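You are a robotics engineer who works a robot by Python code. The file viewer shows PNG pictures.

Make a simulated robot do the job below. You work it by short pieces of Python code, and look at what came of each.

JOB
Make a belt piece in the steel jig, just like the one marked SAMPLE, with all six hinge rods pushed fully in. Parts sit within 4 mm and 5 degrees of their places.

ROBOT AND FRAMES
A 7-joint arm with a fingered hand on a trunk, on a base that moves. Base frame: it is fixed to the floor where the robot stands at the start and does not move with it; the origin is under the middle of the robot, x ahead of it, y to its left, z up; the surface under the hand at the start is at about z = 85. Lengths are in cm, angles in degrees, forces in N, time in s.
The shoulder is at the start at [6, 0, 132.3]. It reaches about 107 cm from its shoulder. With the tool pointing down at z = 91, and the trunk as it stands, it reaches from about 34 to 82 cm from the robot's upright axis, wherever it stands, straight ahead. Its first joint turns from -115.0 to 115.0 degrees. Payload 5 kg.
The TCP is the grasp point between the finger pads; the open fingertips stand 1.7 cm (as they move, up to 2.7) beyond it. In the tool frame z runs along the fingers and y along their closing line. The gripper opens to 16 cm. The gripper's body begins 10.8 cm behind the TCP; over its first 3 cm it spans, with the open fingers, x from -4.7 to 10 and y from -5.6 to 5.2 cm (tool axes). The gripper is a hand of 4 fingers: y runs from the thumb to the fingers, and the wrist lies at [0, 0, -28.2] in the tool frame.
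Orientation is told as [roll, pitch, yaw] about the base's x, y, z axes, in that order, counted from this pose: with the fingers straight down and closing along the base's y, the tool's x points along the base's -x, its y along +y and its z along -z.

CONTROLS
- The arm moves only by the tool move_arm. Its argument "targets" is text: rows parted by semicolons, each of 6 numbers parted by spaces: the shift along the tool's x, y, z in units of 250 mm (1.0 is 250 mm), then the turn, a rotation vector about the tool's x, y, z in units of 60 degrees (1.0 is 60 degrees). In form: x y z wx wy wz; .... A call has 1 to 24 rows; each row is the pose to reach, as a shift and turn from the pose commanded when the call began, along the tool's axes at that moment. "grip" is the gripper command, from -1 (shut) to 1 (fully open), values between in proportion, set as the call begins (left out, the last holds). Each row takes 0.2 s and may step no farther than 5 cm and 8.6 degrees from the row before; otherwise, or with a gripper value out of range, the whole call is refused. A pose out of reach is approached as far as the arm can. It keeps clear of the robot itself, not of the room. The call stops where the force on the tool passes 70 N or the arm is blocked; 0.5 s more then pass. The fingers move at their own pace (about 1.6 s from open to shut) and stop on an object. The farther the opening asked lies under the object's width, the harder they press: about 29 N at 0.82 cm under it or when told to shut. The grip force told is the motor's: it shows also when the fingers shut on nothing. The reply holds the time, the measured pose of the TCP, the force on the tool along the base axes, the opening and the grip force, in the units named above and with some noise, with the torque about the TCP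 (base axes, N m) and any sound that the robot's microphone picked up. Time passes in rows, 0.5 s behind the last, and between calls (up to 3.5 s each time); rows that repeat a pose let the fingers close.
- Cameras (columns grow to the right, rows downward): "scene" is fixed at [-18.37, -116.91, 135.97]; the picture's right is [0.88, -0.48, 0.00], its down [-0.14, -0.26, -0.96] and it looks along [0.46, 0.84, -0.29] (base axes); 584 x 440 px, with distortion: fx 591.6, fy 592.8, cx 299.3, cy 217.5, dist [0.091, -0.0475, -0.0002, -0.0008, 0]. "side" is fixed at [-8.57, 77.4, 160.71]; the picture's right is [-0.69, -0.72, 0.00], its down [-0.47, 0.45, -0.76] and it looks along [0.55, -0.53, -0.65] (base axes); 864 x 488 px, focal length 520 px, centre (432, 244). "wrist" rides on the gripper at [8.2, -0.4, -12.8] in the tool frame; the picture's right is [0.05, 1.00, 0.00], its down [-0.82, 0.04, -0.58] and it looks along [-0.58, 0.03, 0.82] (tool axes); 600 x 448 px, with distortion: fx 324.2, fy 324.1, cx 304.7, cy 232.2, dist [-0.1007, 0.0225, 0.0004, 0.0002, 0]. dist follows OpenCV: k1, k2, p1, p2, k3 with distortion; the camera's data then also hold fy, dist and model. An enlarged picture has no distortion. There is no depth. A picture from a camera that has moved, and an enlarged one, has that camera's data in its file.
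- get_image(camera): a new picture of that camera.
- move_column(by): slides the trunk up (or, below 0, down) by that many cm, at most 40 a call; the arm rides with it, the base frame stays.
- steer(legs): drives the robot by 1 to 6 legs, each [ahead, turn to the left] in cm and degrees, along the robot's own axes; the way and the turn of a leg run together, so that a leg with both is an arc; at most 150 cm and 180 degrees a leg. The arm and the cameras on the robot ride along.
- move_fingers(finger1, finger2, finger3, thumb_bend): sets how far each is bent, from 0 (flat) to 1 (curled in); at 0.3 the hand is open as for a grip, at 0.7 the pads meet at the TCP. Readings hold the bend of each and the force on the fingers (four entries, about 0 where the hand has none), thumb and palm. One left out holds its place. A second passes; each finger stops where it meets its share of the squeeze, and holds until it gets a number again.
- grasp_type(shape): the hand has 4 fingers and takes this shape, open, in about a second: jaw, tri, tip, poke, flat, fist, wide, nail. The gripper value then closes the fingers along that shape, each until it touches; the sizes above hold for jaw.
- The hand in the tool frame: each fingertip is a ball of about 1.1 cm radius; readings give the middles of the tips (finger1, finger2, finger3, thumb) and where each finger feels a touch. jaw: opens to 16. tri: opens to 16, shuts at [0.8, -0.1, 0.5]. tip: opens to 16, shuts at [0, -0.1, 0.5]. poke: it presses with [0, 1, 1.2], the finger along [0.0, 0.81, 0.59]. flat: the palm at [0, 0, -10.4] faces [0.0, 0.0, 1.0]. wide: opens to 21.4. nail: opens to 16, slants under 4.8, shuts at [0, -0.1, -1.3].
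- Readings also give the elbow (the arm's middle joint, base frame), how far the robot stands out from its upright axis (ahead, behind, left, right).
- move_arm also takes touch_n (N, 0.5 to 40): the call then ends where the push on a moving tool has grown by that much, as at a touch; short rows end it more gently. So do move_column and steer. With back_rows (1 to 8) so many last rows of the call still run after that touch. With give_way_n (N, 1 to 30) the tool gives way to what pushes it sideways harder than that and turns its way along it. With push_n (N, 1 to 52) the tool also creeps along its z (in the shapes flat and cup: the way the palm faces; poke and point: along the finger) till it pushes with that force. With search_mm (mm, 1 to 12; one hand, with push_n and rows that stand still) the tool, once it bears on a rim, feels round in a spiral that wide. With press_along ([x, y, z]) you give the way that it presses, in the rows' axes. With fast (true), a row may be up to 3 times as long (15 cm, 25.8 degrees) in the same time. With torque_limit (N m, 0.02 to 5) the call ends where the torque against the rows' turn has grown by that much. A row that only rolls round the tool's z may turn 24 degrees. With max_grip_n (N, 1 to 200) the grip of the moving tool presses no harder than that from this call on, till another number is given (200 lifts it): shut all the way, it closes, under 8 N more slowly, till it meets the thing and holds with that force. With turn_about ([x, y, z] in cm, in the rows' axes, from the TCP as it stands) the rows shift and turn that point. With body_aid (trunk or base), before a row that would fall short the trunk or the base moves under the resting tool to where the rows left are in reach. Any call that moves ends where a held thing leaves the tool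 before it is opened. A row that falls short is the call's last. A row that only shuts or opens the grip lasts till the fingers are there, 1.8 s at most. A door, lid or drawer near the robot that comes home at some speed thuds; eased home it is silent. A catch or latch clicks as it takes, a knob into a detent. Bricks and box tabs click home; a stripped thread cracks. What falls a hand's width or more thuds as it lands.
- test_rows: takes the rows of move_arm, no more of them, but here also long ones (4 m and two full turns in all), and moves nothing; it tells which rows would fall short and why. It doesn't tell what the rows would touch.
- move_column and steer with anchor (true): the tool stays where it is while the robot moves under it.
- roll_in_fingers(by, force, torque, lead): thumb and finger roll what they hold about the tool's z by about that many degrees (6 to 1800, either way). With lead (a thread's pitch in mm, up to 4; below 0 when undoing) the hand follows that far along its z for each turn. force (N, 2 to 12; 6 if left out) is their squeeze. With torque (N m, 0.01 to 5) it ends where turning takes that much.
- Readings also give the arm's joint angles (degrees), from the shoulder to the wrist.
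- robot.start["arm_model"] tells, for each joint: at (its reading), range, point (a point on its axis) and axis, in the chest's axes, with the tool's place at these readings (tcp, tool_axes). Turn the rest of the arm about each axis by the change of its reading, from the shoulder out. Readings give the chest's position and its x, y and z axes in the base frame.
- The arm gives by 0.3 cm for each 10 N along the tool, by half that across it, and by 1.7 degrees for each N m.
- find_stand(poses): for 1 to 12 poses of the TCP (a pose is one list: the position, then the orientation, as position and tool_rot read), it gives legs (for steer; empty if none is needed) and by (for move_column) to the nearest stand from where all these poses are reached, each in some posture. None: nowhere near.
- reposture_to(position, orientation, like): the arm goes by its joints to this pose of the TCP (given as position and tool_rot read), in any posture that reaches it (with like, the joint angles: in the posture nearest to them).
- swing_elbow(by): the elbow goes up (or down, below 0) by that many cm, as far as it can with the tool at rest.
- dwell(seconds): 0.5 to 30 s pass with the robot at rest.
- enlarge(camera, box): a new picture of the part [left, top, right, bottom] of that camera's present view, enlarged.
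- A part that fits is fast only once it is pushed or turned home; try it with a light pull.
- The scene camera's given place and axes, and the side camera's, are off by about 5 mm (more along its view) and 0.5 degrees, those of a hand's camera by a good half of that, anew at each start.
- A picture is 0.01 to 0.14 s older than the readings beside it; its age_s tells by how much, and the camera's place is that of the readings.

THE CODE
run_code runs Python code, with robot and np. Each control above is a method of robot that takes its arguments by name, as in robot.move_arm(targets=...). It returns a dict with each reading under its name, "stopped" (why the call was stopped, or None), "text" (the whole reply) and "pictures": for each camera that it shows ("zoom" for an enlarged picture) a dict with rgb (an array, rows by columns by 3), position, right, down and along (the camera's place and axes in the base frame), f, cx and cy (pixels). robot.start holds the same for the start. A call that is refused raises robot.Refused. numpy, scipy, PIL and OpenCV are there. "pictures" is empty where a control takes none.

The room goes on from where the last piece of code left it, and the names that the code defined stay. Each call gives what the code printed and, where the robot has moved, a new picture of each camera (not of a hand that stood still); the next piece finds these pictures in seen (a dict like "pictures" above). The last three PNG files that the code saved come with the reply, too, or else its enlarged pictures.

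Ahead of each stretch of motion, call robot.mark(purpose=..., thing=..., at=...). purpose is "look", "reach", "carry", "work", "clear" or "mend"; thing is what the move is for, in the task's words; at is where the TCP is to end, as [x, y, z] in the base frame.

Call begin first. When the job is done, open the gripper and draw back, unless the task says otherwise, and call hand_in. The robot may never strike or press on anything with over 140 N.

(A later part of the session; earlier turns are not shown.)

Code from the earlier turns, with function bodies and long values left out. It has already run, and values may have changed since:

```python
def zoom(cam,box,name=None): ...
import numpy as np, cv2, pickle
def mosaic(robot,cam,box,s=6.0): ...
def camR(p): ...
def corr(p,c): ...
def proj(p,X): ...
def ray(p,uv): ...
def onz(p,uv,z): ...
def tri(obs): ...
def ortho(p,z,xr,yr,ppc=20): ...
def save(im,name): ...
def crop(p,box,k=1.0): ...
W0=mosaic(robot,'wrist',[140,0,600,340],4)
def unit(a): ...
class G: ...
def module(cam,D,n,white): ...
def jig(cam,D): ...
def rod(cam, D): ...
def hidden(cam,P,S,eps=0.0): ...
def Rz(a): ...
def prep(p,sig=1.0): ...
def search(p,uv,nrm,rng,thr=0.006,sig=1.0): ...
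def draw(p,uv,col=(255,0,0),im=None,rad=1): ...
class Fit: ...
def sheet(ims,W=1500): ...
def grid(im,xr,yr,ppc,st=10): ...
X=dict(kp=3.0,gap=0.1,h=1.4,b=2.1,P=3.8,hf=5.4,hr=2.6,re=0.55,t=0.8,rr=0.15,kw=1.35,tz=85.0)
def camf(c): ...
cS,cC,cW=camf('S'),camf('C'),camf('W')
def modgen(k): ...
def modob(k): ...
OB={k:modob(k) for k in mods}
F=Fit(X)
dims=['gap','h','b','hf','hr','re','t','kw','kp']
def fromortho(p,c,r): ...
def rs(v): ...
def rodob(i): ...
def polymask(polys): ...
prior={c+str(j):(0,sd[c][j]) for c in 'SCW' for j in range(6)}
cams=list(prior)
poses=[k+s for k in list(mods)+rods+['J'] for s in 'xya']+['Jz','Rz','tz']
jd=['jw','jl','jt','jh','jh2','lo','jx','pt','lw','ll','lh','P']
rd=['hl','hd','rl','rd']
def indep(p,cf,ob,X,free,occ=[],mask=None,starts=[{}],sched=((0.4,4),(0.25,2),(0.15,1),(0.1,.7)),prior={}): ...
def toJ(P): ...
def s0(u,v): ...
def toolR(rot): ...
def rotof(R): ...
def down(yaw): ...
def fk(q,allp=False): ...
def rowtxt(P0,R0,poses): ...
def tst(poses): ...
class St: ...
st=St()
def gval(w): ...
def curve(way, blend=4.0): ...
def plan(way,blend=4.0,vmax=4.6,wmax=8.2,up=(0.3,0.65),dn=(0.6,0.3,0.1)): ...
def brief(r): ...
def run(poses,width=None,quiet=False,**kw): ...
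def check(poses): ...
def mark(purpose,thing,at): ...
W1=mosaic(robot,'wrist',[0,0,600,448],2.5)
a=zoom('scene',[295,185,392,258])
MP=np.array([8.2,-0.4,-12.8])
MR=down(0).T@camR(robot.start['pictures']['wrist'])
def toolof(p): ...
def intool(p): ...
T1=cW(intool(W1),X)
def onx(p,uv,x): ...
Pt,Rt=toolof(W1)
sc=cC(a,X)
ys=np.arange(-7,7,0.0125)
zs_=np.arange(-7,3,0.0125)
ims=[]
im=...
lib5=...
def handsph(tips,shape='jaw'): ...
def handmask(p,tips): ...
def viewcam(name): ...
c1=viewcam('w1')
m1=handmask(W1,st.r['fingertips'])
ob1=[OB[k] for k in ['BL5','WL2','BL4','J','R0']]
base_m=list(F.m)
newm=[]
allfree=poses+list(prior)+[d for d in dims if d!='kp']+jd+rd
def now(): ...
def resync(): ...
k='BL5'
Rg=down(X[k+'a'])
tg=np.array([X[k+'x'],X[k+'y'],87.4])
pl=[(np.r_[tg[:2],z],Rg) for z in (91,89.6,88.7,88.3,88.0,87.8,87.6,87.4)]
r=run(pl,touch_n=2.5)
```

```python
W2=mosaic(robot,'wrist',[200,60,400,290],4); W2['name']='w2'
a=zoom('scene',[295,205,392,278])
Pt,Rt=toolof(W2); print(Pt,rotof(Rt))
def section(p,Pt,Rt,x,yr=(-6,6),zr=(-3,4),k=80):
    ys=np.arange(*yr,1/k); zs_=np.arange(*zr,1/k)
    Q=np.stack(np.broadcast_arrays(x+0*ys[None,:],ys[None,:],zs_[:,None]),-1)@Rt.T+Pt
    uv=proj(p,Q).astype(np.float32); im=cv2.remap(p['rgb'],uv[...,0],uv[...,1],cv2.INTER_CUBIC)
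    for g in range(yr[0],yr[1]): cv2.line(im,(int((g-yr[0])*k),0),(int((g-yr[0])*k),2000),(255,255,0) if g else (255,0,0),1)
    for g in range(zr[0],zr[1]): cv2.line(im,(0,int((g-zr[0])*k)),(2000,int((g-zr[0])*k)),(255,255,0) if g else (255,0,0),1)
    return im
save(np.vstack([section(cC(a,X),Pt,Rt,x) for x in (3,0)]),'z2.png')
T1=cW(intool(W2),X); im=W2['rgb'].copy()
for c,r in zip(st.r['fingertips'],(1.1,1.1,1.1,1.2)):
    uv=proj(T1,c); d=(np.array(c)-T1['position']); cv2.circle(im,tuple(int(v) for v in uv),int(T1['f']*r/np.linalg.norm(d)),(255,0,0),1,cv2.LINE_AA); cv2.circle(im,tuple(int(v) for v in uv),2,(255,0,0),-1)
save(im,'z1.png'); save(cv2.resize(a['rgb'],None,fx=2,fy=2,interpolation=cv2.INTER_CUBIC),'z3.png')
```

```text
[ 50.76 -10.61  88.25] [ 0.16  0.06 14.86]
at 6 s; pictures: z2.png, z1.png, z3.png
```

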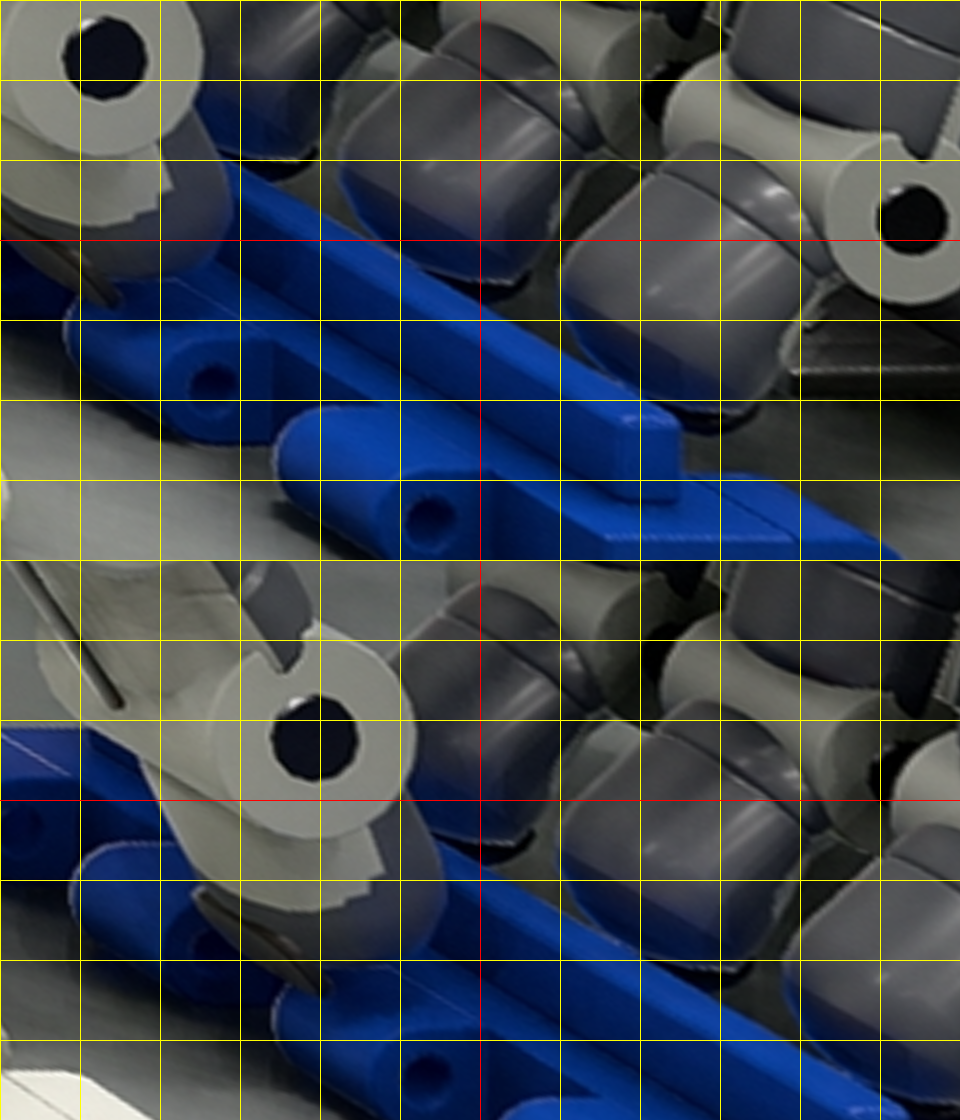

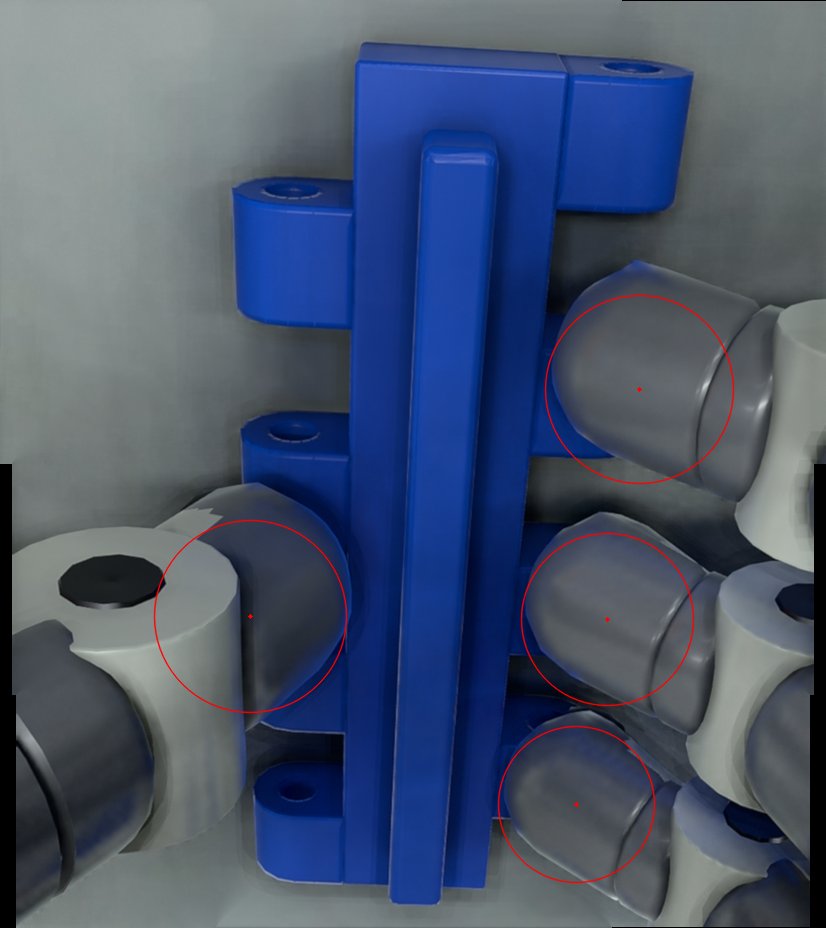

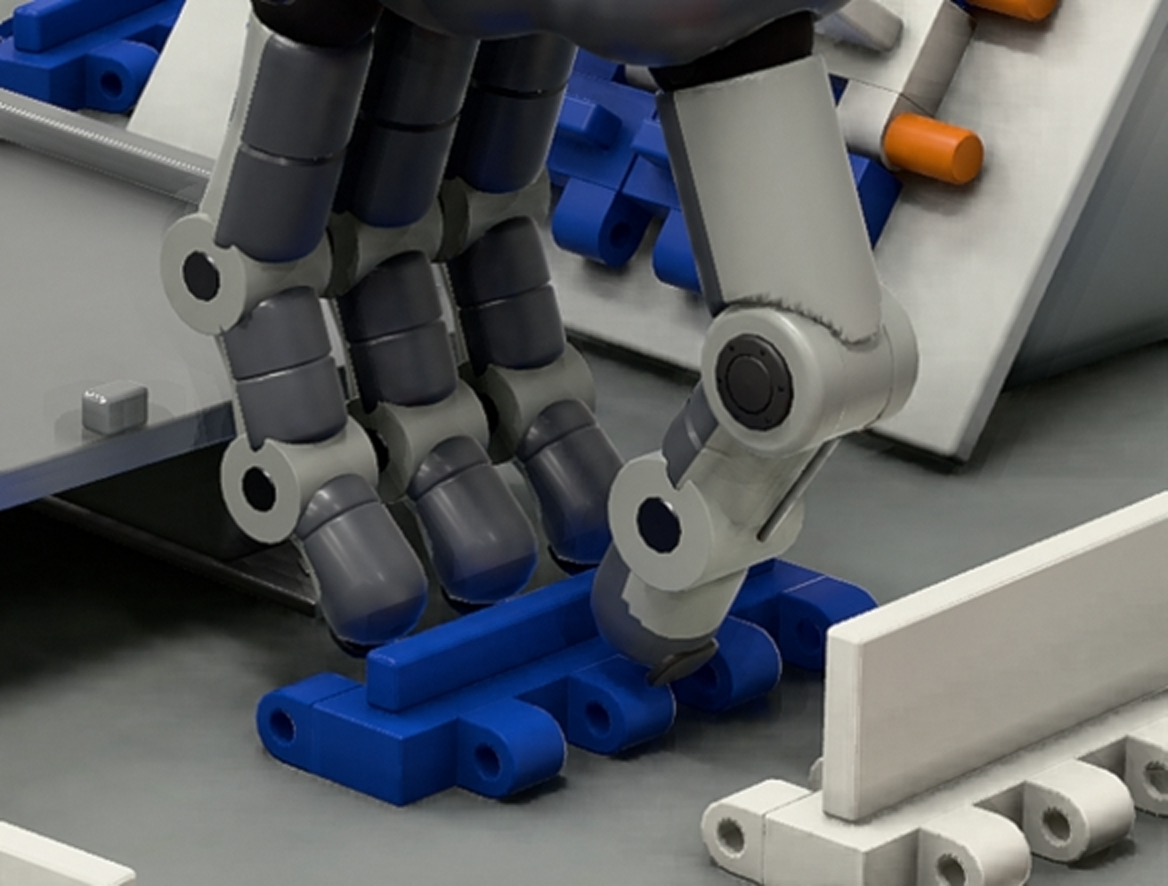

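```python
resync()
r=run([(st.P+[0,0,-0.08],st.R)]*3,width=0,max_grip_n=12); print(r['text']); print(now()[0])
W3=mosaic(robot,'wrist',[200,60,400,290],4); W3['name']='w3'
a=zoom('scene',[295,205,392,278])
save(W3['rgb'],'z1.png'); save(cv2.resize(a['rgb'],None,fx=2,fy=2,interpolation=cv2.INTER_CUBIC),'z3.png')
```

```text
t 7.1 stop None | pos [50.74, -10.62, 88.19] [-0.1, 0.0, 14.8] | cmd [ 50.76 -10.61  88.17] [ 0.16  0.06 14.86] 
   F [1.1, -0.2, 1.0] T [-0.04, -0.04, -0.02] w 0.89 gf 9.0 ff [1.0, 1.0, 1.1, 0.1, 3.9, 0.0] 
   tips [[3.01, 1.15, 0.59], [-0.01, 1.19, 0.59], [-3.02, 1.25, 0.67], [0.03, -1.61, 0.29]] q [14.0, 51.1, 0.7, 114.7, -6.4, 16.4, -120.3]
    mean force : [0.09, 0.08, 2.05]
    touch : [[2.99, 0.3, 0.71], [0.0, 0.34, 0.71], [-3.02, 0.32, 0.67], [0.16, -0.96, 1.09]]
    joints allow a turn about the tool's z of : [360.0, -100.0]
time_s: 7.1
position: [50.74, -10.62, 88.19]
tool_rot: [-0.1, 0.0, 14.8]
contact_force: [1.1, -0.2, 1.0]
mean force: [0.09, 0.08, 2.05]
torque: [-0.04, -0.04, -0.02]
gripper_width: 0.89
grip_force: 9.0
shape: jaw
bend: [0.7, 0.7, 0.7, 0.67]
finger forces: [1.0, 1.0, 1.1, 0.1, 3.9, 0.0]
fingertips: [[3.01, 1.15, 0.59], [-0.01, 1.19, 0.59], [-3.02, 1.25, 0.67], [0.03, -1.61, 0.29]]
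touch: [[2.99, 0.3, 0.71], [0.0, 0.34, 0.71], [-3.02, 0.32, 0.67], [0.16, -0.96, 1.09]]
joint angles: [14.0, 51.1, 0.7, 114.7, -6.4, 16.4, -120.3]
elbow: [37.49, -7.83, 153.27]
joints allow a turn about the tool's z of: [360.0, -100.0]
trunk travel left (down, up): [-93.2, 5.8]
robot x, y, heading: [-0.4, -0.2, 0.1]
stands out: [56.4, 30.2, 34.5, 34.5]
chest position: [-0.13, 0.13, 132.35]
chest axes: [[1.0, 0.0, -0.0001], [0.0, 1.0, 0.0], [0.0001, 0.0, 1.0]]
[ 50.82 -10.65  88.23]
at 7 s; pictures: scene, wrist, side, z1.png, z3.png
```

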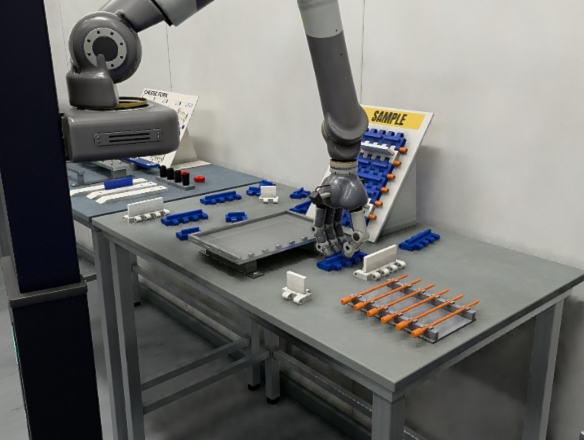

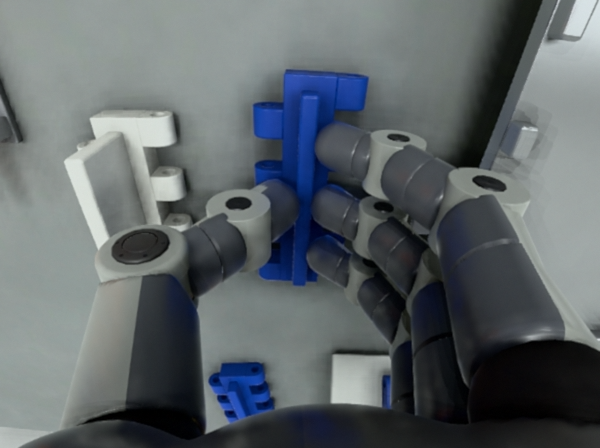

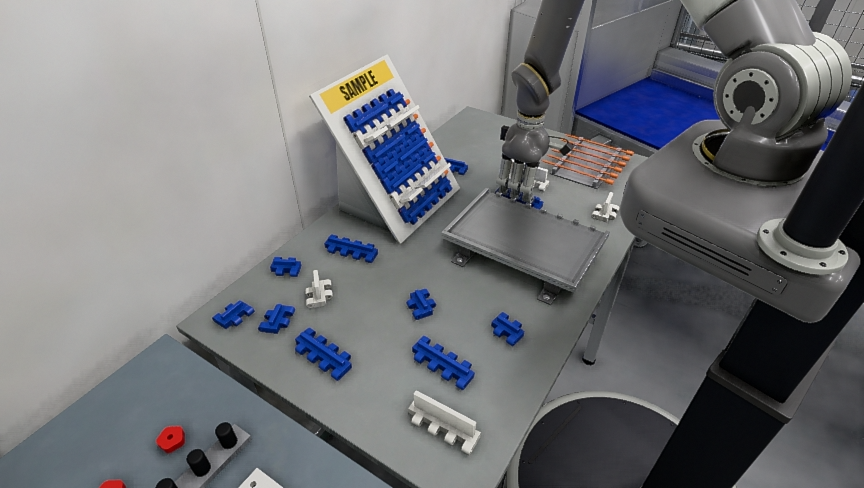

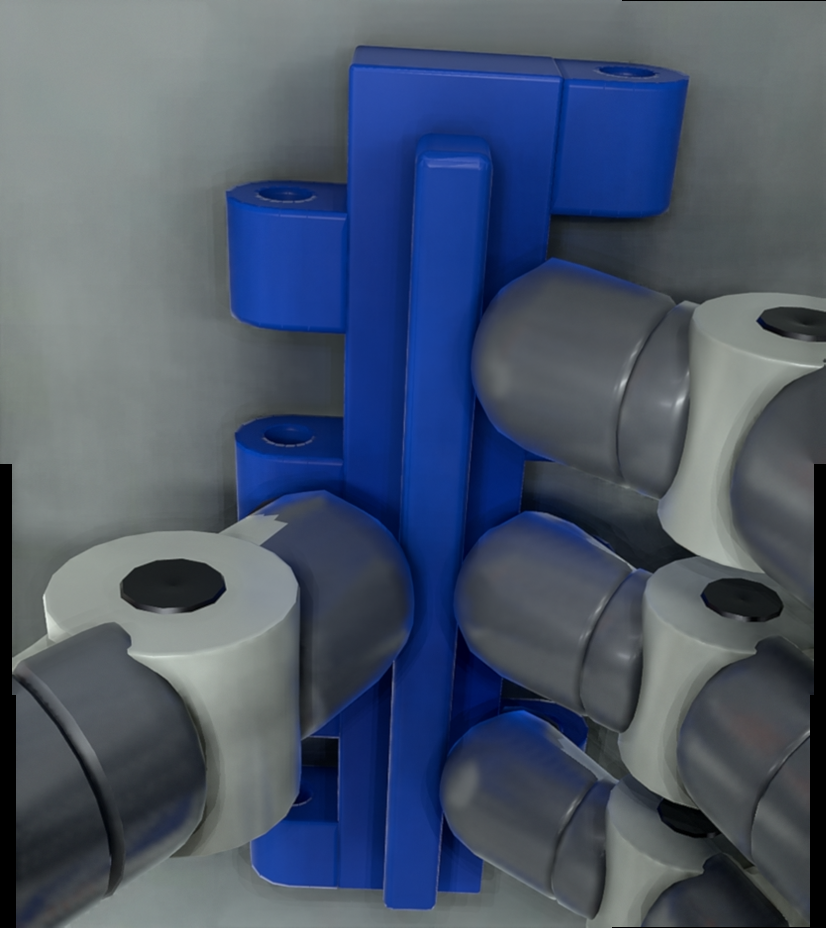

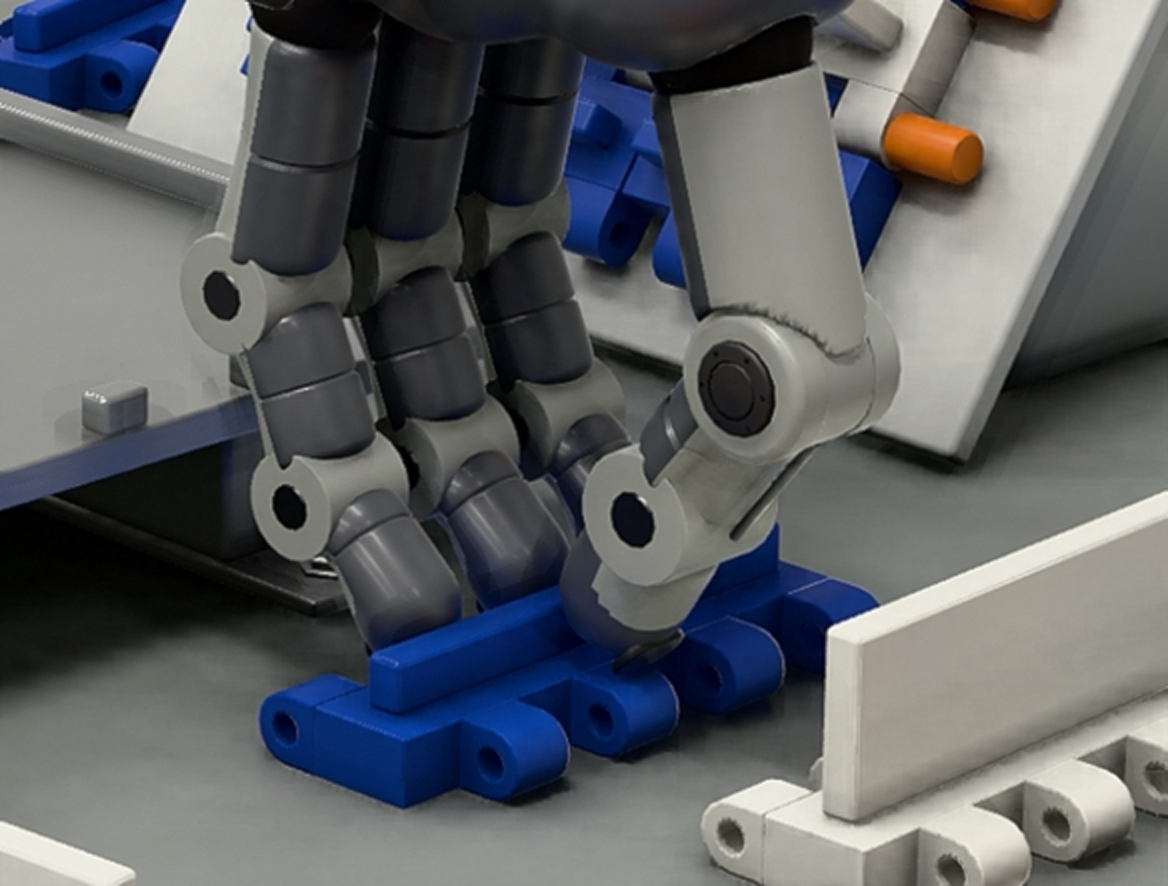

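```python
slot={}
for r_ in range(7):
    v_=(r_-3)*3.8
    if r_%2==0: slot[f'{r_}L']=(-3,v_); slot[f'{r_}R']=(6,v_)
    else: slot[f'{r_}L']=(-6,v_); slot[f'{r_}R']=(3,v_)
def Jw(u,v,z): return np.array([X['Jx'],X['Jy'],X['Jz']])+Rz(X['Ja'])@[u,v,z]
mark('carry','long blue module',Jw(*slot['6L'],3.4))
pl=[(st.P+[0,0,z],st.R) for z in (0.4,1.2,2.4,4,5.6,6.8,7.2)]
r=run(pl); print(r['text'])
W4=mosaic(robot,'wrist',[200,60,400,290],4); W4['name']='w4'
a=zoom('scene',[295,185,392,258])
save(W4['rgb'],'z1.png'); save(cv2.resize(a['rgb'],None,fx=2,fy=2,interpolation=cv2.INTER_CUBIC),'z3.png')
```

```text
t 9.2 stop stopped in row 7: the held thing left the tool; the commanded pose is now the measured one | pos [50.8, -10.69, 95.01] [-0.1, 0.0, 14.8] | cmd [ 50.8  -10.69  95.01] [-0.1  0.  14.8] 
   F [-1.0, -0.4, 0.6] T [0.01, 0.0, 0.02] w 0.03 gf 4.9 ff [0.0, 0.1, 0.0, 0.0, 0.0, 0.0] 
   tips [[3.07, 0.74, 0.6], [0.04, 0.87, 0.72], [-3.01, 0.67, 0.61], [0.02, -1.22, 0.38]] q [14.7, 41.4, 1.5, 118.0, -8.9, 23.9, -121.7]
    joints allow a turn about the tool's z of : [360.0, -90.0]
    stopped in row 7 : the held thing left the tool; the commanded pose is now the measured one
time_s: 9.2
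position: [50.8, -10.69, 95.01]
tool_rot: [-0.1, 0.0, 14.8]
contact_force: [-1.0, -0.4, 0.6]
torque: [0.01, 0.0, 0.02]
gripper_width: 0.03
grip_force: 4.9
shape: jaw
bend: [0.71, 0.7, 0.71, 0.7]
finger forces: [0.0, 0.1, 0.0, 0.0, 0.0, 0.0]
fingertips: [[3.07, 0.74, 0.6], [0.04, 0.87, 0.72], [-3.01, 0.67, 0.61], [0.02, -1.22, 0.38]]
joint angles: [14.7, 41.4, 1.5, 118.0, -8.9, 23.9, -121.7]
elbow: [33.42, -7.06, 158.6]
joints allow a turn about the tool's z of: [360.0, -90.0]
trunk travel left (down, up): [-93.2, 5.8]
robot x, y, heading: [-0.4, -0.2, 0.1]
stands out: [56.6, 30.2, 34.5, 34.5]
chest position: [-0.11, 0.13, 132.35]
chest axes: [[1.0, 0.0, -0.0002], [0.0, 1.0, 0.0], [0.0002, 0.0, 1.0]]
stopped in row 7: the held thing left the tool; the commanded pose is now the measured one
at 9 s; pictures: scene, wrist, side, z1.png, z3.png
```

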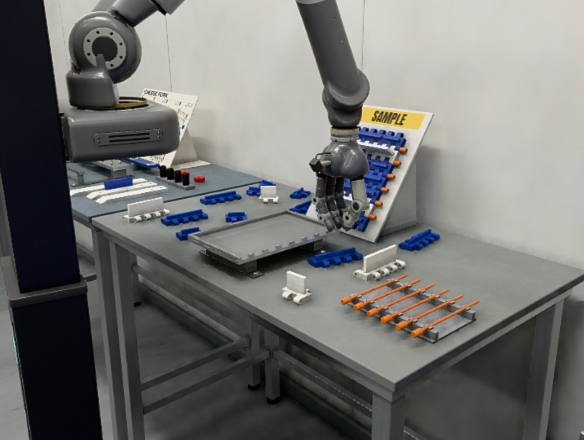

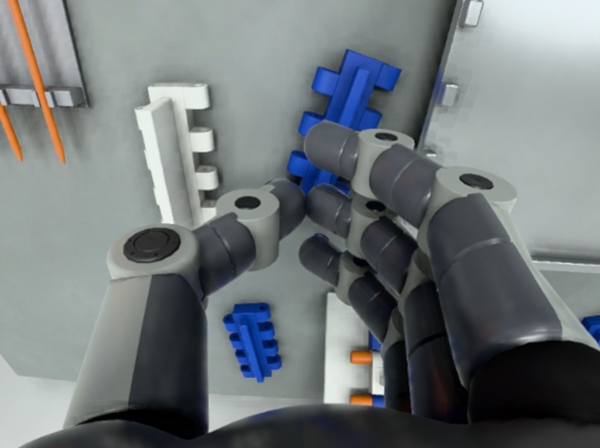

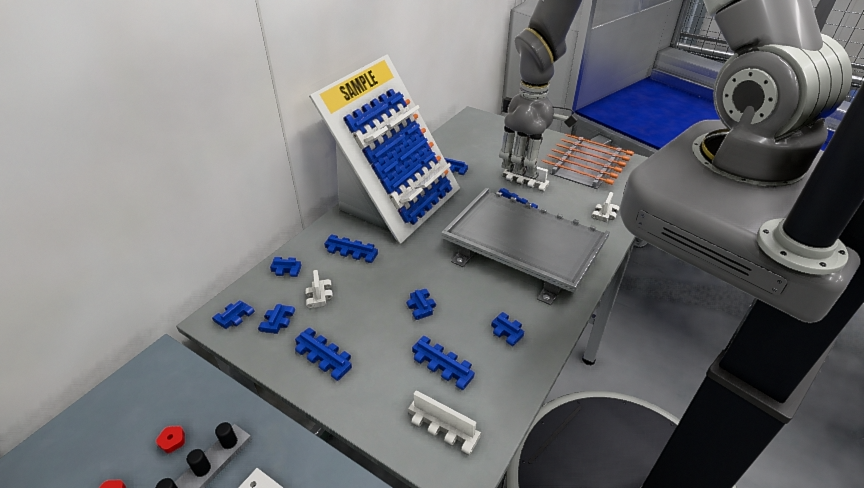

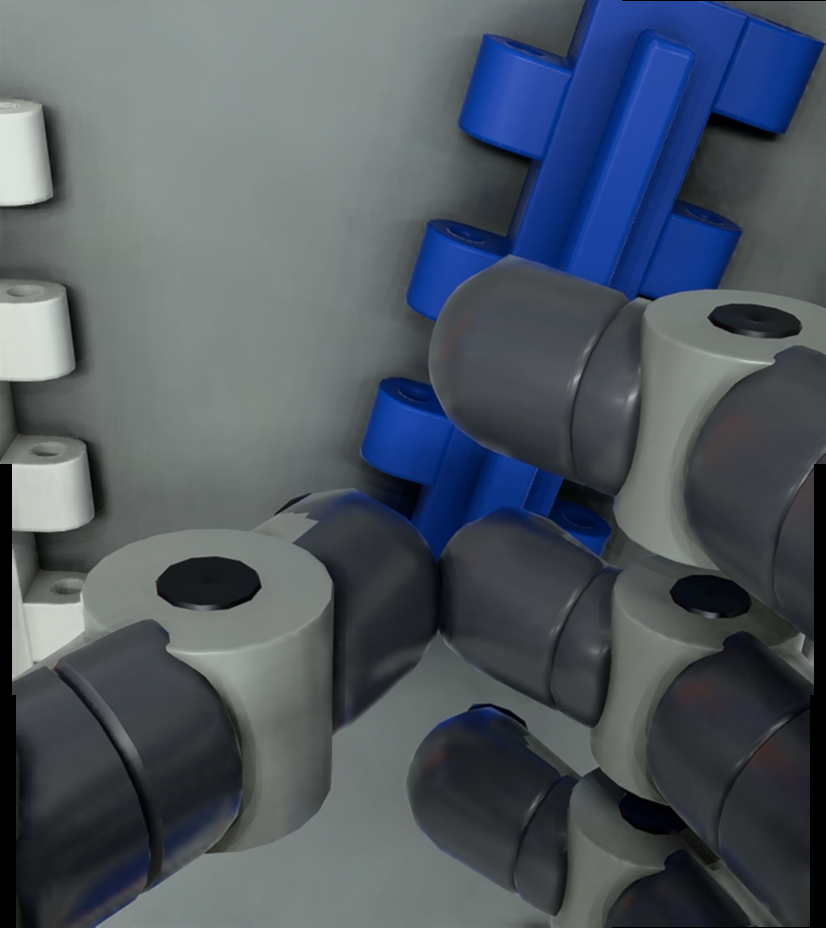

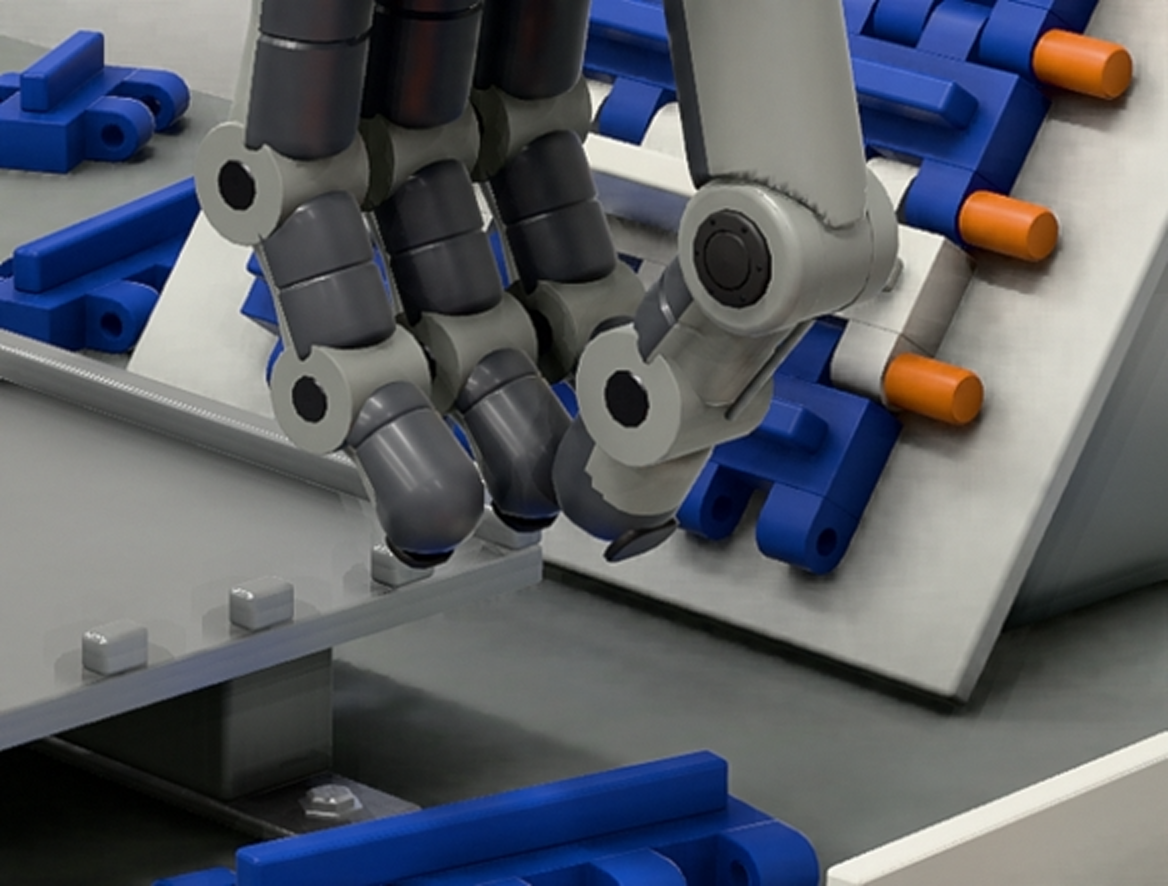

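```python
W4b=mosaic(robot,'wrist',[120,20,480,390],2.5); W4b['name']='w4'
c4=viewcam('w4'); m4=handmask(W4b,st.r['fingertips'])
pc=c4(W4b,X); print(onz(cW(W4,X),(667,50),X['tz']+2.4),onz(cW(W4,X),(505,485),X['tz']+2.4))
A_=onz(cW(W4,X),(667,45),X['tz']+2.4); B_=onz(cW(W4,X),(505,485),X['tz']+2.4); d=unit(B_-A_)
X['BL5bx'],X['BL5by']=(A_+5.2*d)[:2]; X['BL5ba']=np.degrees(np.arctan2(d[1],d[0])); OB['BL5b']=modob('BL5b')
b=indep(W4b,c4,OB['BL5b'],X,['BL5bx','BL5by','BL5ba'],[],m4)
for s in 'xya': X['BL5b'+s]=b[2]['BL5b'+s]
print(b[0],len(b[1]['all']),X['BL5bx'],X['BL5by'],X['BL5ba'],toJ([X['BL5bx'],X['BL5by'],85]),X['BL5ba']-X['Ja'])
save(b[3].show(W4b,k=2),'z1.png')
mark('mend','long blue module',[X['BL5bx'],X['BL5by'],87])
r=robot.grasp_type(shape='nail'); st.r=r; print(r['text'])
```

```text
[44.79 -9.07 87.18] [52.14 -8.97 87.18]
49.324416442884825 106 50.048882677397145 -8.936877168051751 0.6740605315448768 [14.77  8.58 -4.7 ] 77.94736723814549
time_s: 10.1
position: [50.79, -10.69, 95.03]
tool_rot: [-0.1, 0.0, 14.8]
contact_force: [0.4, -1.0, 0.1]
torque: [0.04, 0.03, -0.02]
gripper_width: 15.96
grip_force: 0.1
shape: nail
bend: [0.1, 0.31, 0.1, 0.31]
finger forces: [0.1, 0.1, 0.0, 0.0, 0.1, 0.0]
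fingertips: [[3.05, 11.57, -0.71], [-0.05, 8.81, 0.67], [-2.97, 11.65, -0.76], [0.03, -8.44, 0.67]]
joint angles: [14.7, 41.4, 1.6, 118.0, -8.9, 23.9, -121.7]
elbow: [33.42, -7.06, 158.6]
trunk travel left (down, up): [-93.2, 5.8]
robot x, y, heading: [-0.4, -0.2, 0.1]
stands out: [56.5, 30.2, 34.5, 34.5]
chest position: [-0.13, 0.13, 132.35]
chest axes: [[1.0, 0.0, -0.0001], [0.0, 1.0, 0.0], [0.0001, 0.0, 1.0]]
at 10 s; pictures: scene, wrist, side, z1.png
```

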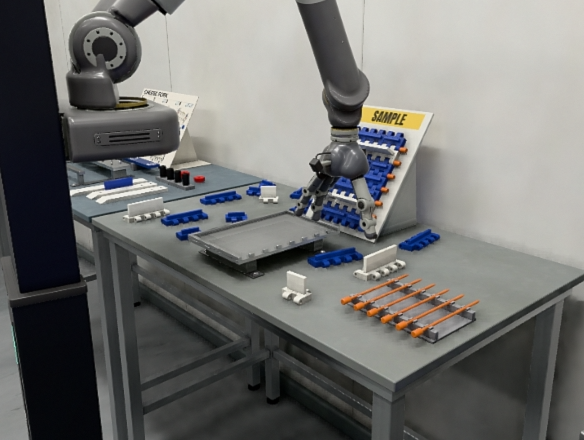

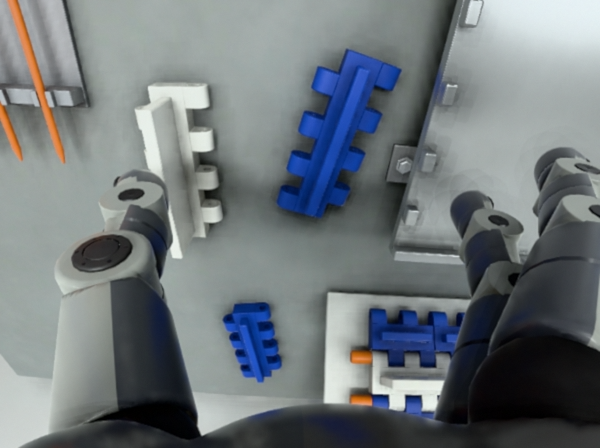

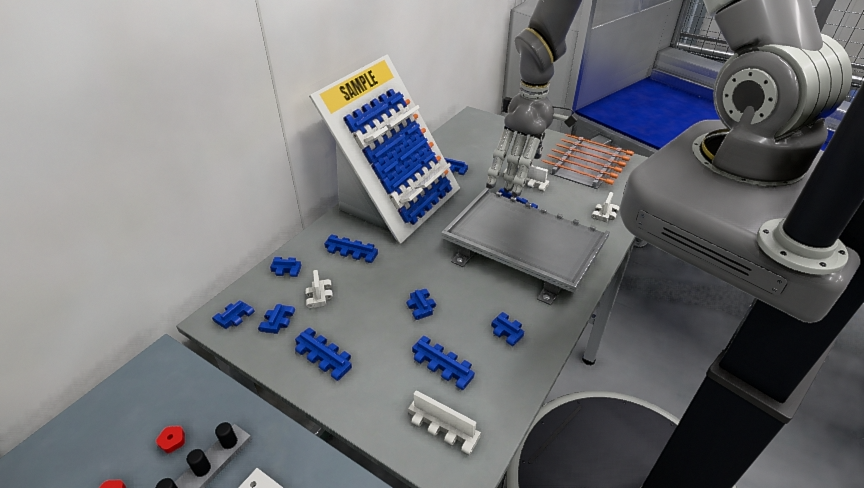

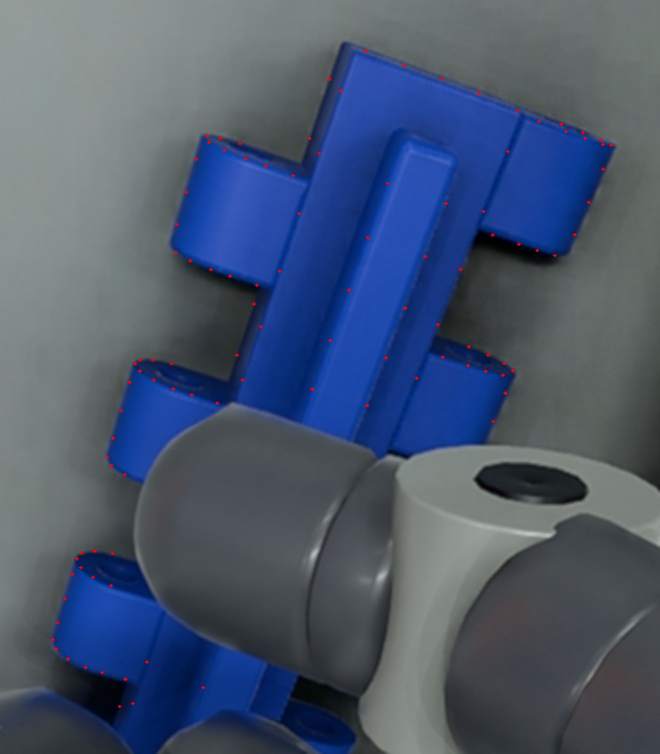

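```python
W5=mosaic(robot,'wrist',[0,0,600,410],2.5); W5['name']='w5'; tips5=st.r['fingertips']
resync()
r=run([(st.P,st.R)],width=1.8); print(r['text'])
W6=mosaic(robot,'wrist',[60,60,600,400],2.5); W6['name']='w6'
a=zoom('scene',[285,175,382,248]); b=zoom('side',[450,125,594,206])
Pt,Rt=toolof(W6)
save(W6['rgb'],'z1.png'); save(sheet([cv2.resize(a['rgb'],None,fx=1.8,fy=1.8,interpolation=cv2.INTER_CUBIC),b['rgb']]),'z3.png')
save(section(cC(a,X),Pt,Rt,0,(-8,8),(-8,3)),'z2.png')
```

```text
t 13.6 stop None | pos [50.79, -10.69, 95.02] [-0.1, 0.0, 14.8] | cmd [ 50.85 -10.7   95.12] [ 0.04  0.12 14.91] 
   F [0.2, 0.3, 0.1] T [-0.01, 0.0, -0.03] w 1.82 gf 0.0 ff [0.0, 0.1, 0.0, 0.0, 0.0, 0.0] 
   tips [[3.01, 12.23, -1.28], [0.02, 1.94, -1.21], [-2.97, 12.31, -1.37], [0.02, -2.21, -1.46]] q [14.7, 41.4, 1.5, 118.0, -8.9, 23.9, -121.7]
    mean force : [-0.05, 0.02, 0.01]
    joints allow a turn about the tool's z of : [360.0, -90.0]
time_s: 13.6
position: [50.79, -10.69, 95.02]
tool_rot: [-0.1, 0.0, 14.8]
contact_force: [0.2, 0.3, 0.1]
mean force: [-0.05, 0.02, 0.01]
torque: [-0.01, 0.0, -0.03]
gripper_width: 1.82
grip_force: 0.0
shape: nail
bend: [0.03, 0.71, 0.02, 0.56]
finger forces: [0.0, 0.1, 0.0, 0.0, 0.0, 0.0]
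fingertips: [[3.01, 12.23, -1.28], [0.02, 1.94, -1.21], [-2.97, 12.31, -1.37], [0.02, -2.21, -1.46]]
joint angles: [14.7, 41.4, 1.5, 118.0, -8.9, 23.9, -121.7]
elbow: [33.42, -7.06, 158.6]
joints allow a turn about the tool's z of: [360.0, -90.0]
trunk travel left (down, up): [-93.2, 5.8]
robot x, y, heading: [-0.4, -0.2, 0.1]
stands out: [56.5, 30.2, 34.5, 34.5]
chest position: [-0.13, 0.13, 132.35]
chest axes: [[1.0, 0.0, -0.0001], [0.0, 1.0, 0.0], [0.0001, 0.0, 1.0]]
at 14 s; pictures: scene, wrist, side, z1.png, z3.png, z2.png
```

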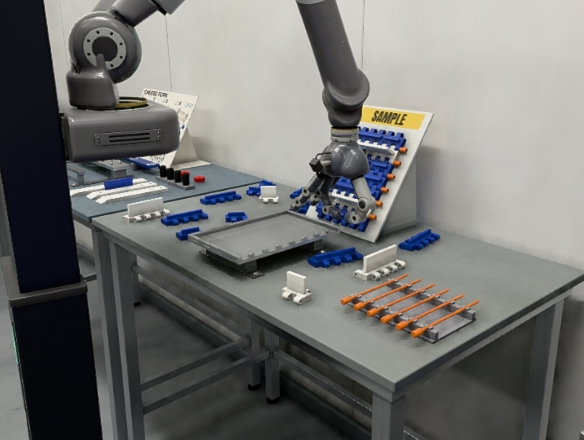

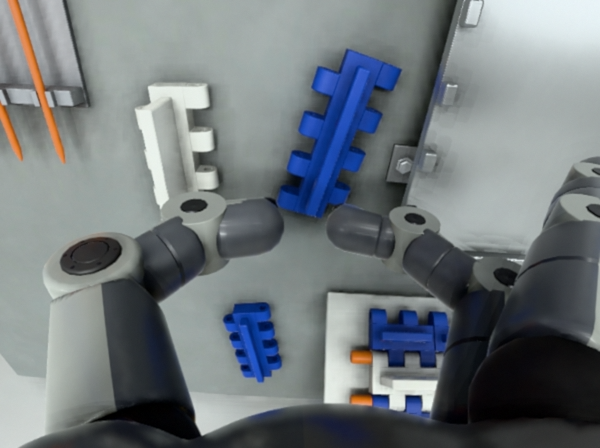

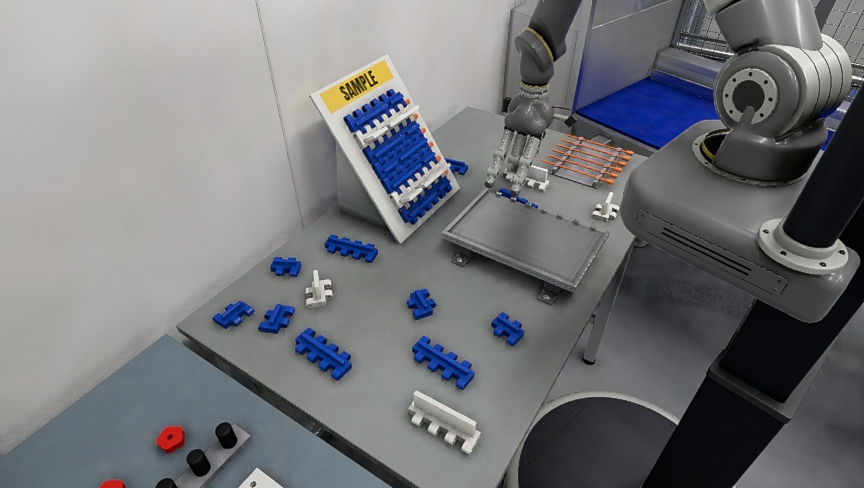

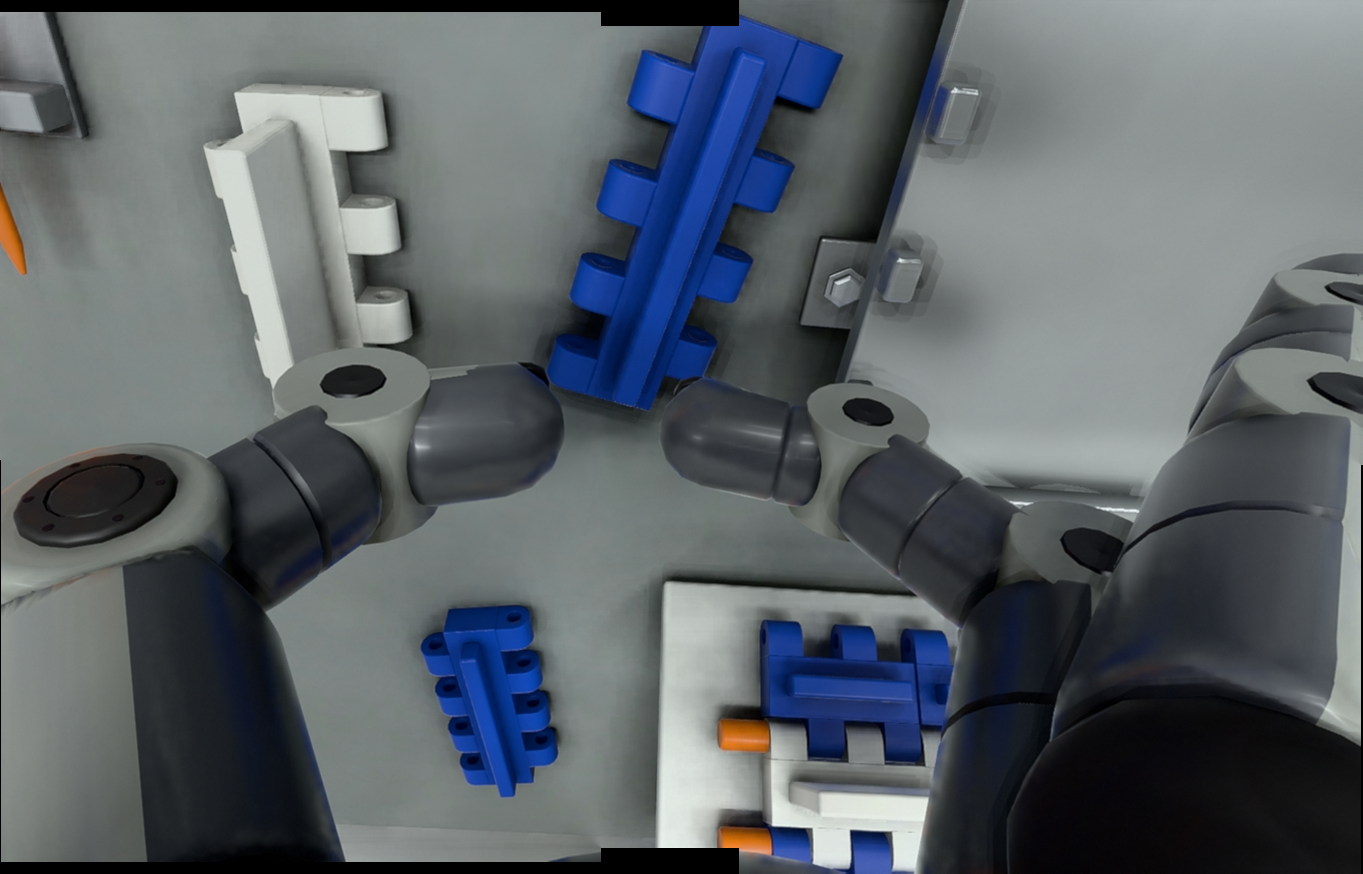

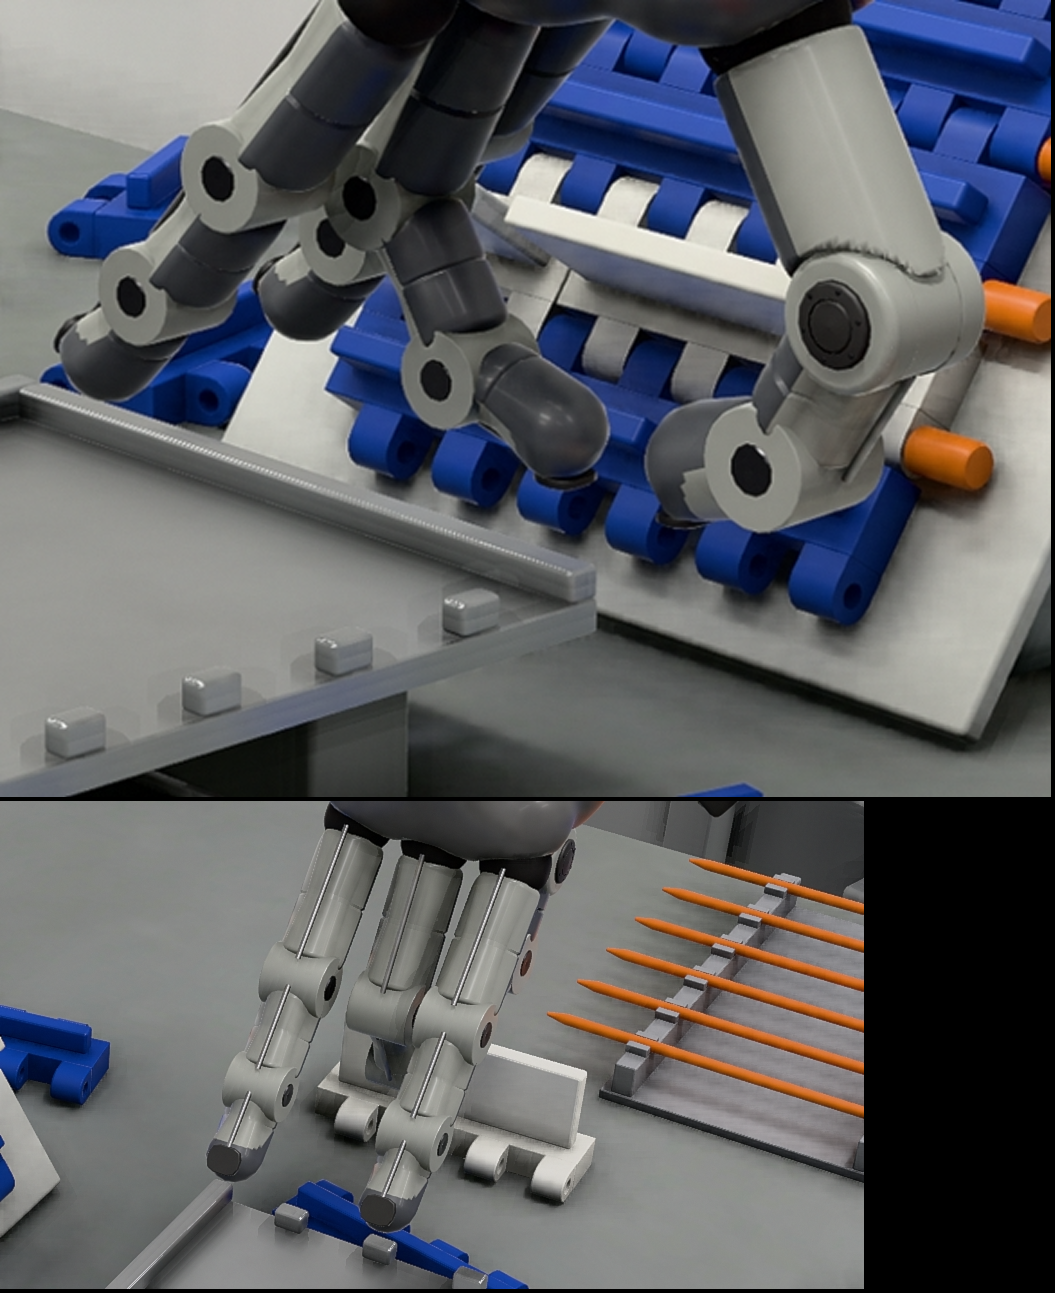

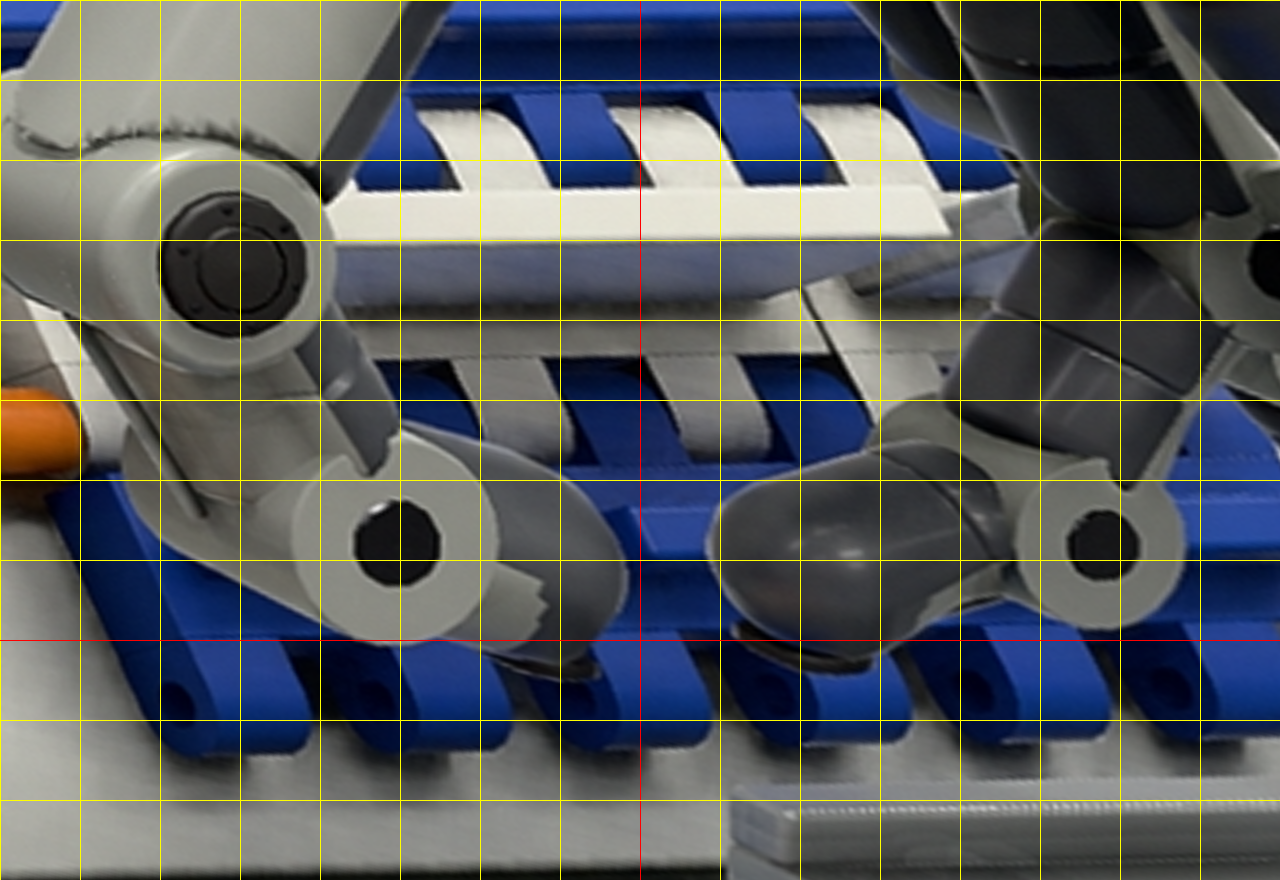

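```python
c5=viewcam('w5')
m5=polymask([np.array([(40,448),(60,260),(100,175),(150,165),(175,200),(175,260),(205,448)])*1.0])
def rawmask(polys,p):
    raw=dict(robot.start['pictures']['wrist']); 
    def f(pc,P,uv,ob):
        q=dict(raw); q.update({k:pc[k] for k in ('position','right','down','along')})
        return polymask(polys)(pc,P,proj(q,P),ob)
    return f
m5=rawmask([[(40,448),(50,260),(95,175),(150,162),(178,200),(178,260),(210,448)],[(435,448),(455,280),(445,190),(520,190),(530,140),(600,135),(600,448)],[(0,400),(600,400),(600,448),(0,448)]],W5)
ob5=[OB[k] for k in ['BL5b','WL2','BL4','J','R0','R1']]
F.views.append((W5,c5,ob5,[],m5))
poses+=['BL5bx','BL5by','BL5ba']
prior['tz']=(85.07,0.05)
allfree=poses+list(prior)+[d for d in dims if d!='kp']+jd+rd
F.match(0.15); F.solve(allfree,prior,sig=2); F.solve(allfree,prior,sig=1)
F.match(0.1); F.solve(allfree,prior,sig=0.7)
print({k:round(float(X[k]),3) for k in jd+list(prior)+['Jx','Jy','Jz','Ja','Rz','tz','BL5bx','BL5by','BL5ba']}); print({k:round(float(F.sd[k]),3) for k in cams+['tz','Jx','Jy']})
N1=zoom('wrist',[255,180,355,255]); T1=cW(intool(N1),X); im=N1['rgb'].copy()
for c,r in zip(st.r['fingertips'][1::2],(0.92,1.17)):
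    uv=proj(T1,c); d=(np.array(c)-T1['position']); cv2.circle(im,tuple(int(v) for v in uv),int(T1['f']*r/np.linalg.norm(d)),(255,0,0),1,cv2.LINE_AA); cv2.circle(im,tuple(int(v) for v in uv),2,(255,0,0),-1)
save(cv2.resize(im,None,fx=2,fy=2,interpolation=cv2.INTER_CUBIC),'z1.png')
save(section(cC(a,X),Pt,Rt,0,(-6,6),(-4,2),110),'z2.png')
save(F.show(W5),'z3.png')
```

```text
Traceback (most recent call last):
  File "code31", line 16, in <module>
    F.match(0.15); F.solve(allfree,prior,sig=2); F.solve(allfree,prior,sig=1)
                   ~~~~~~~^^^^^^^^^^^^^^^^^^^^^
numpy.linalg.LinAlgError: Singular matrix
at 14 s; pictures: none, as the robot has not moved
```

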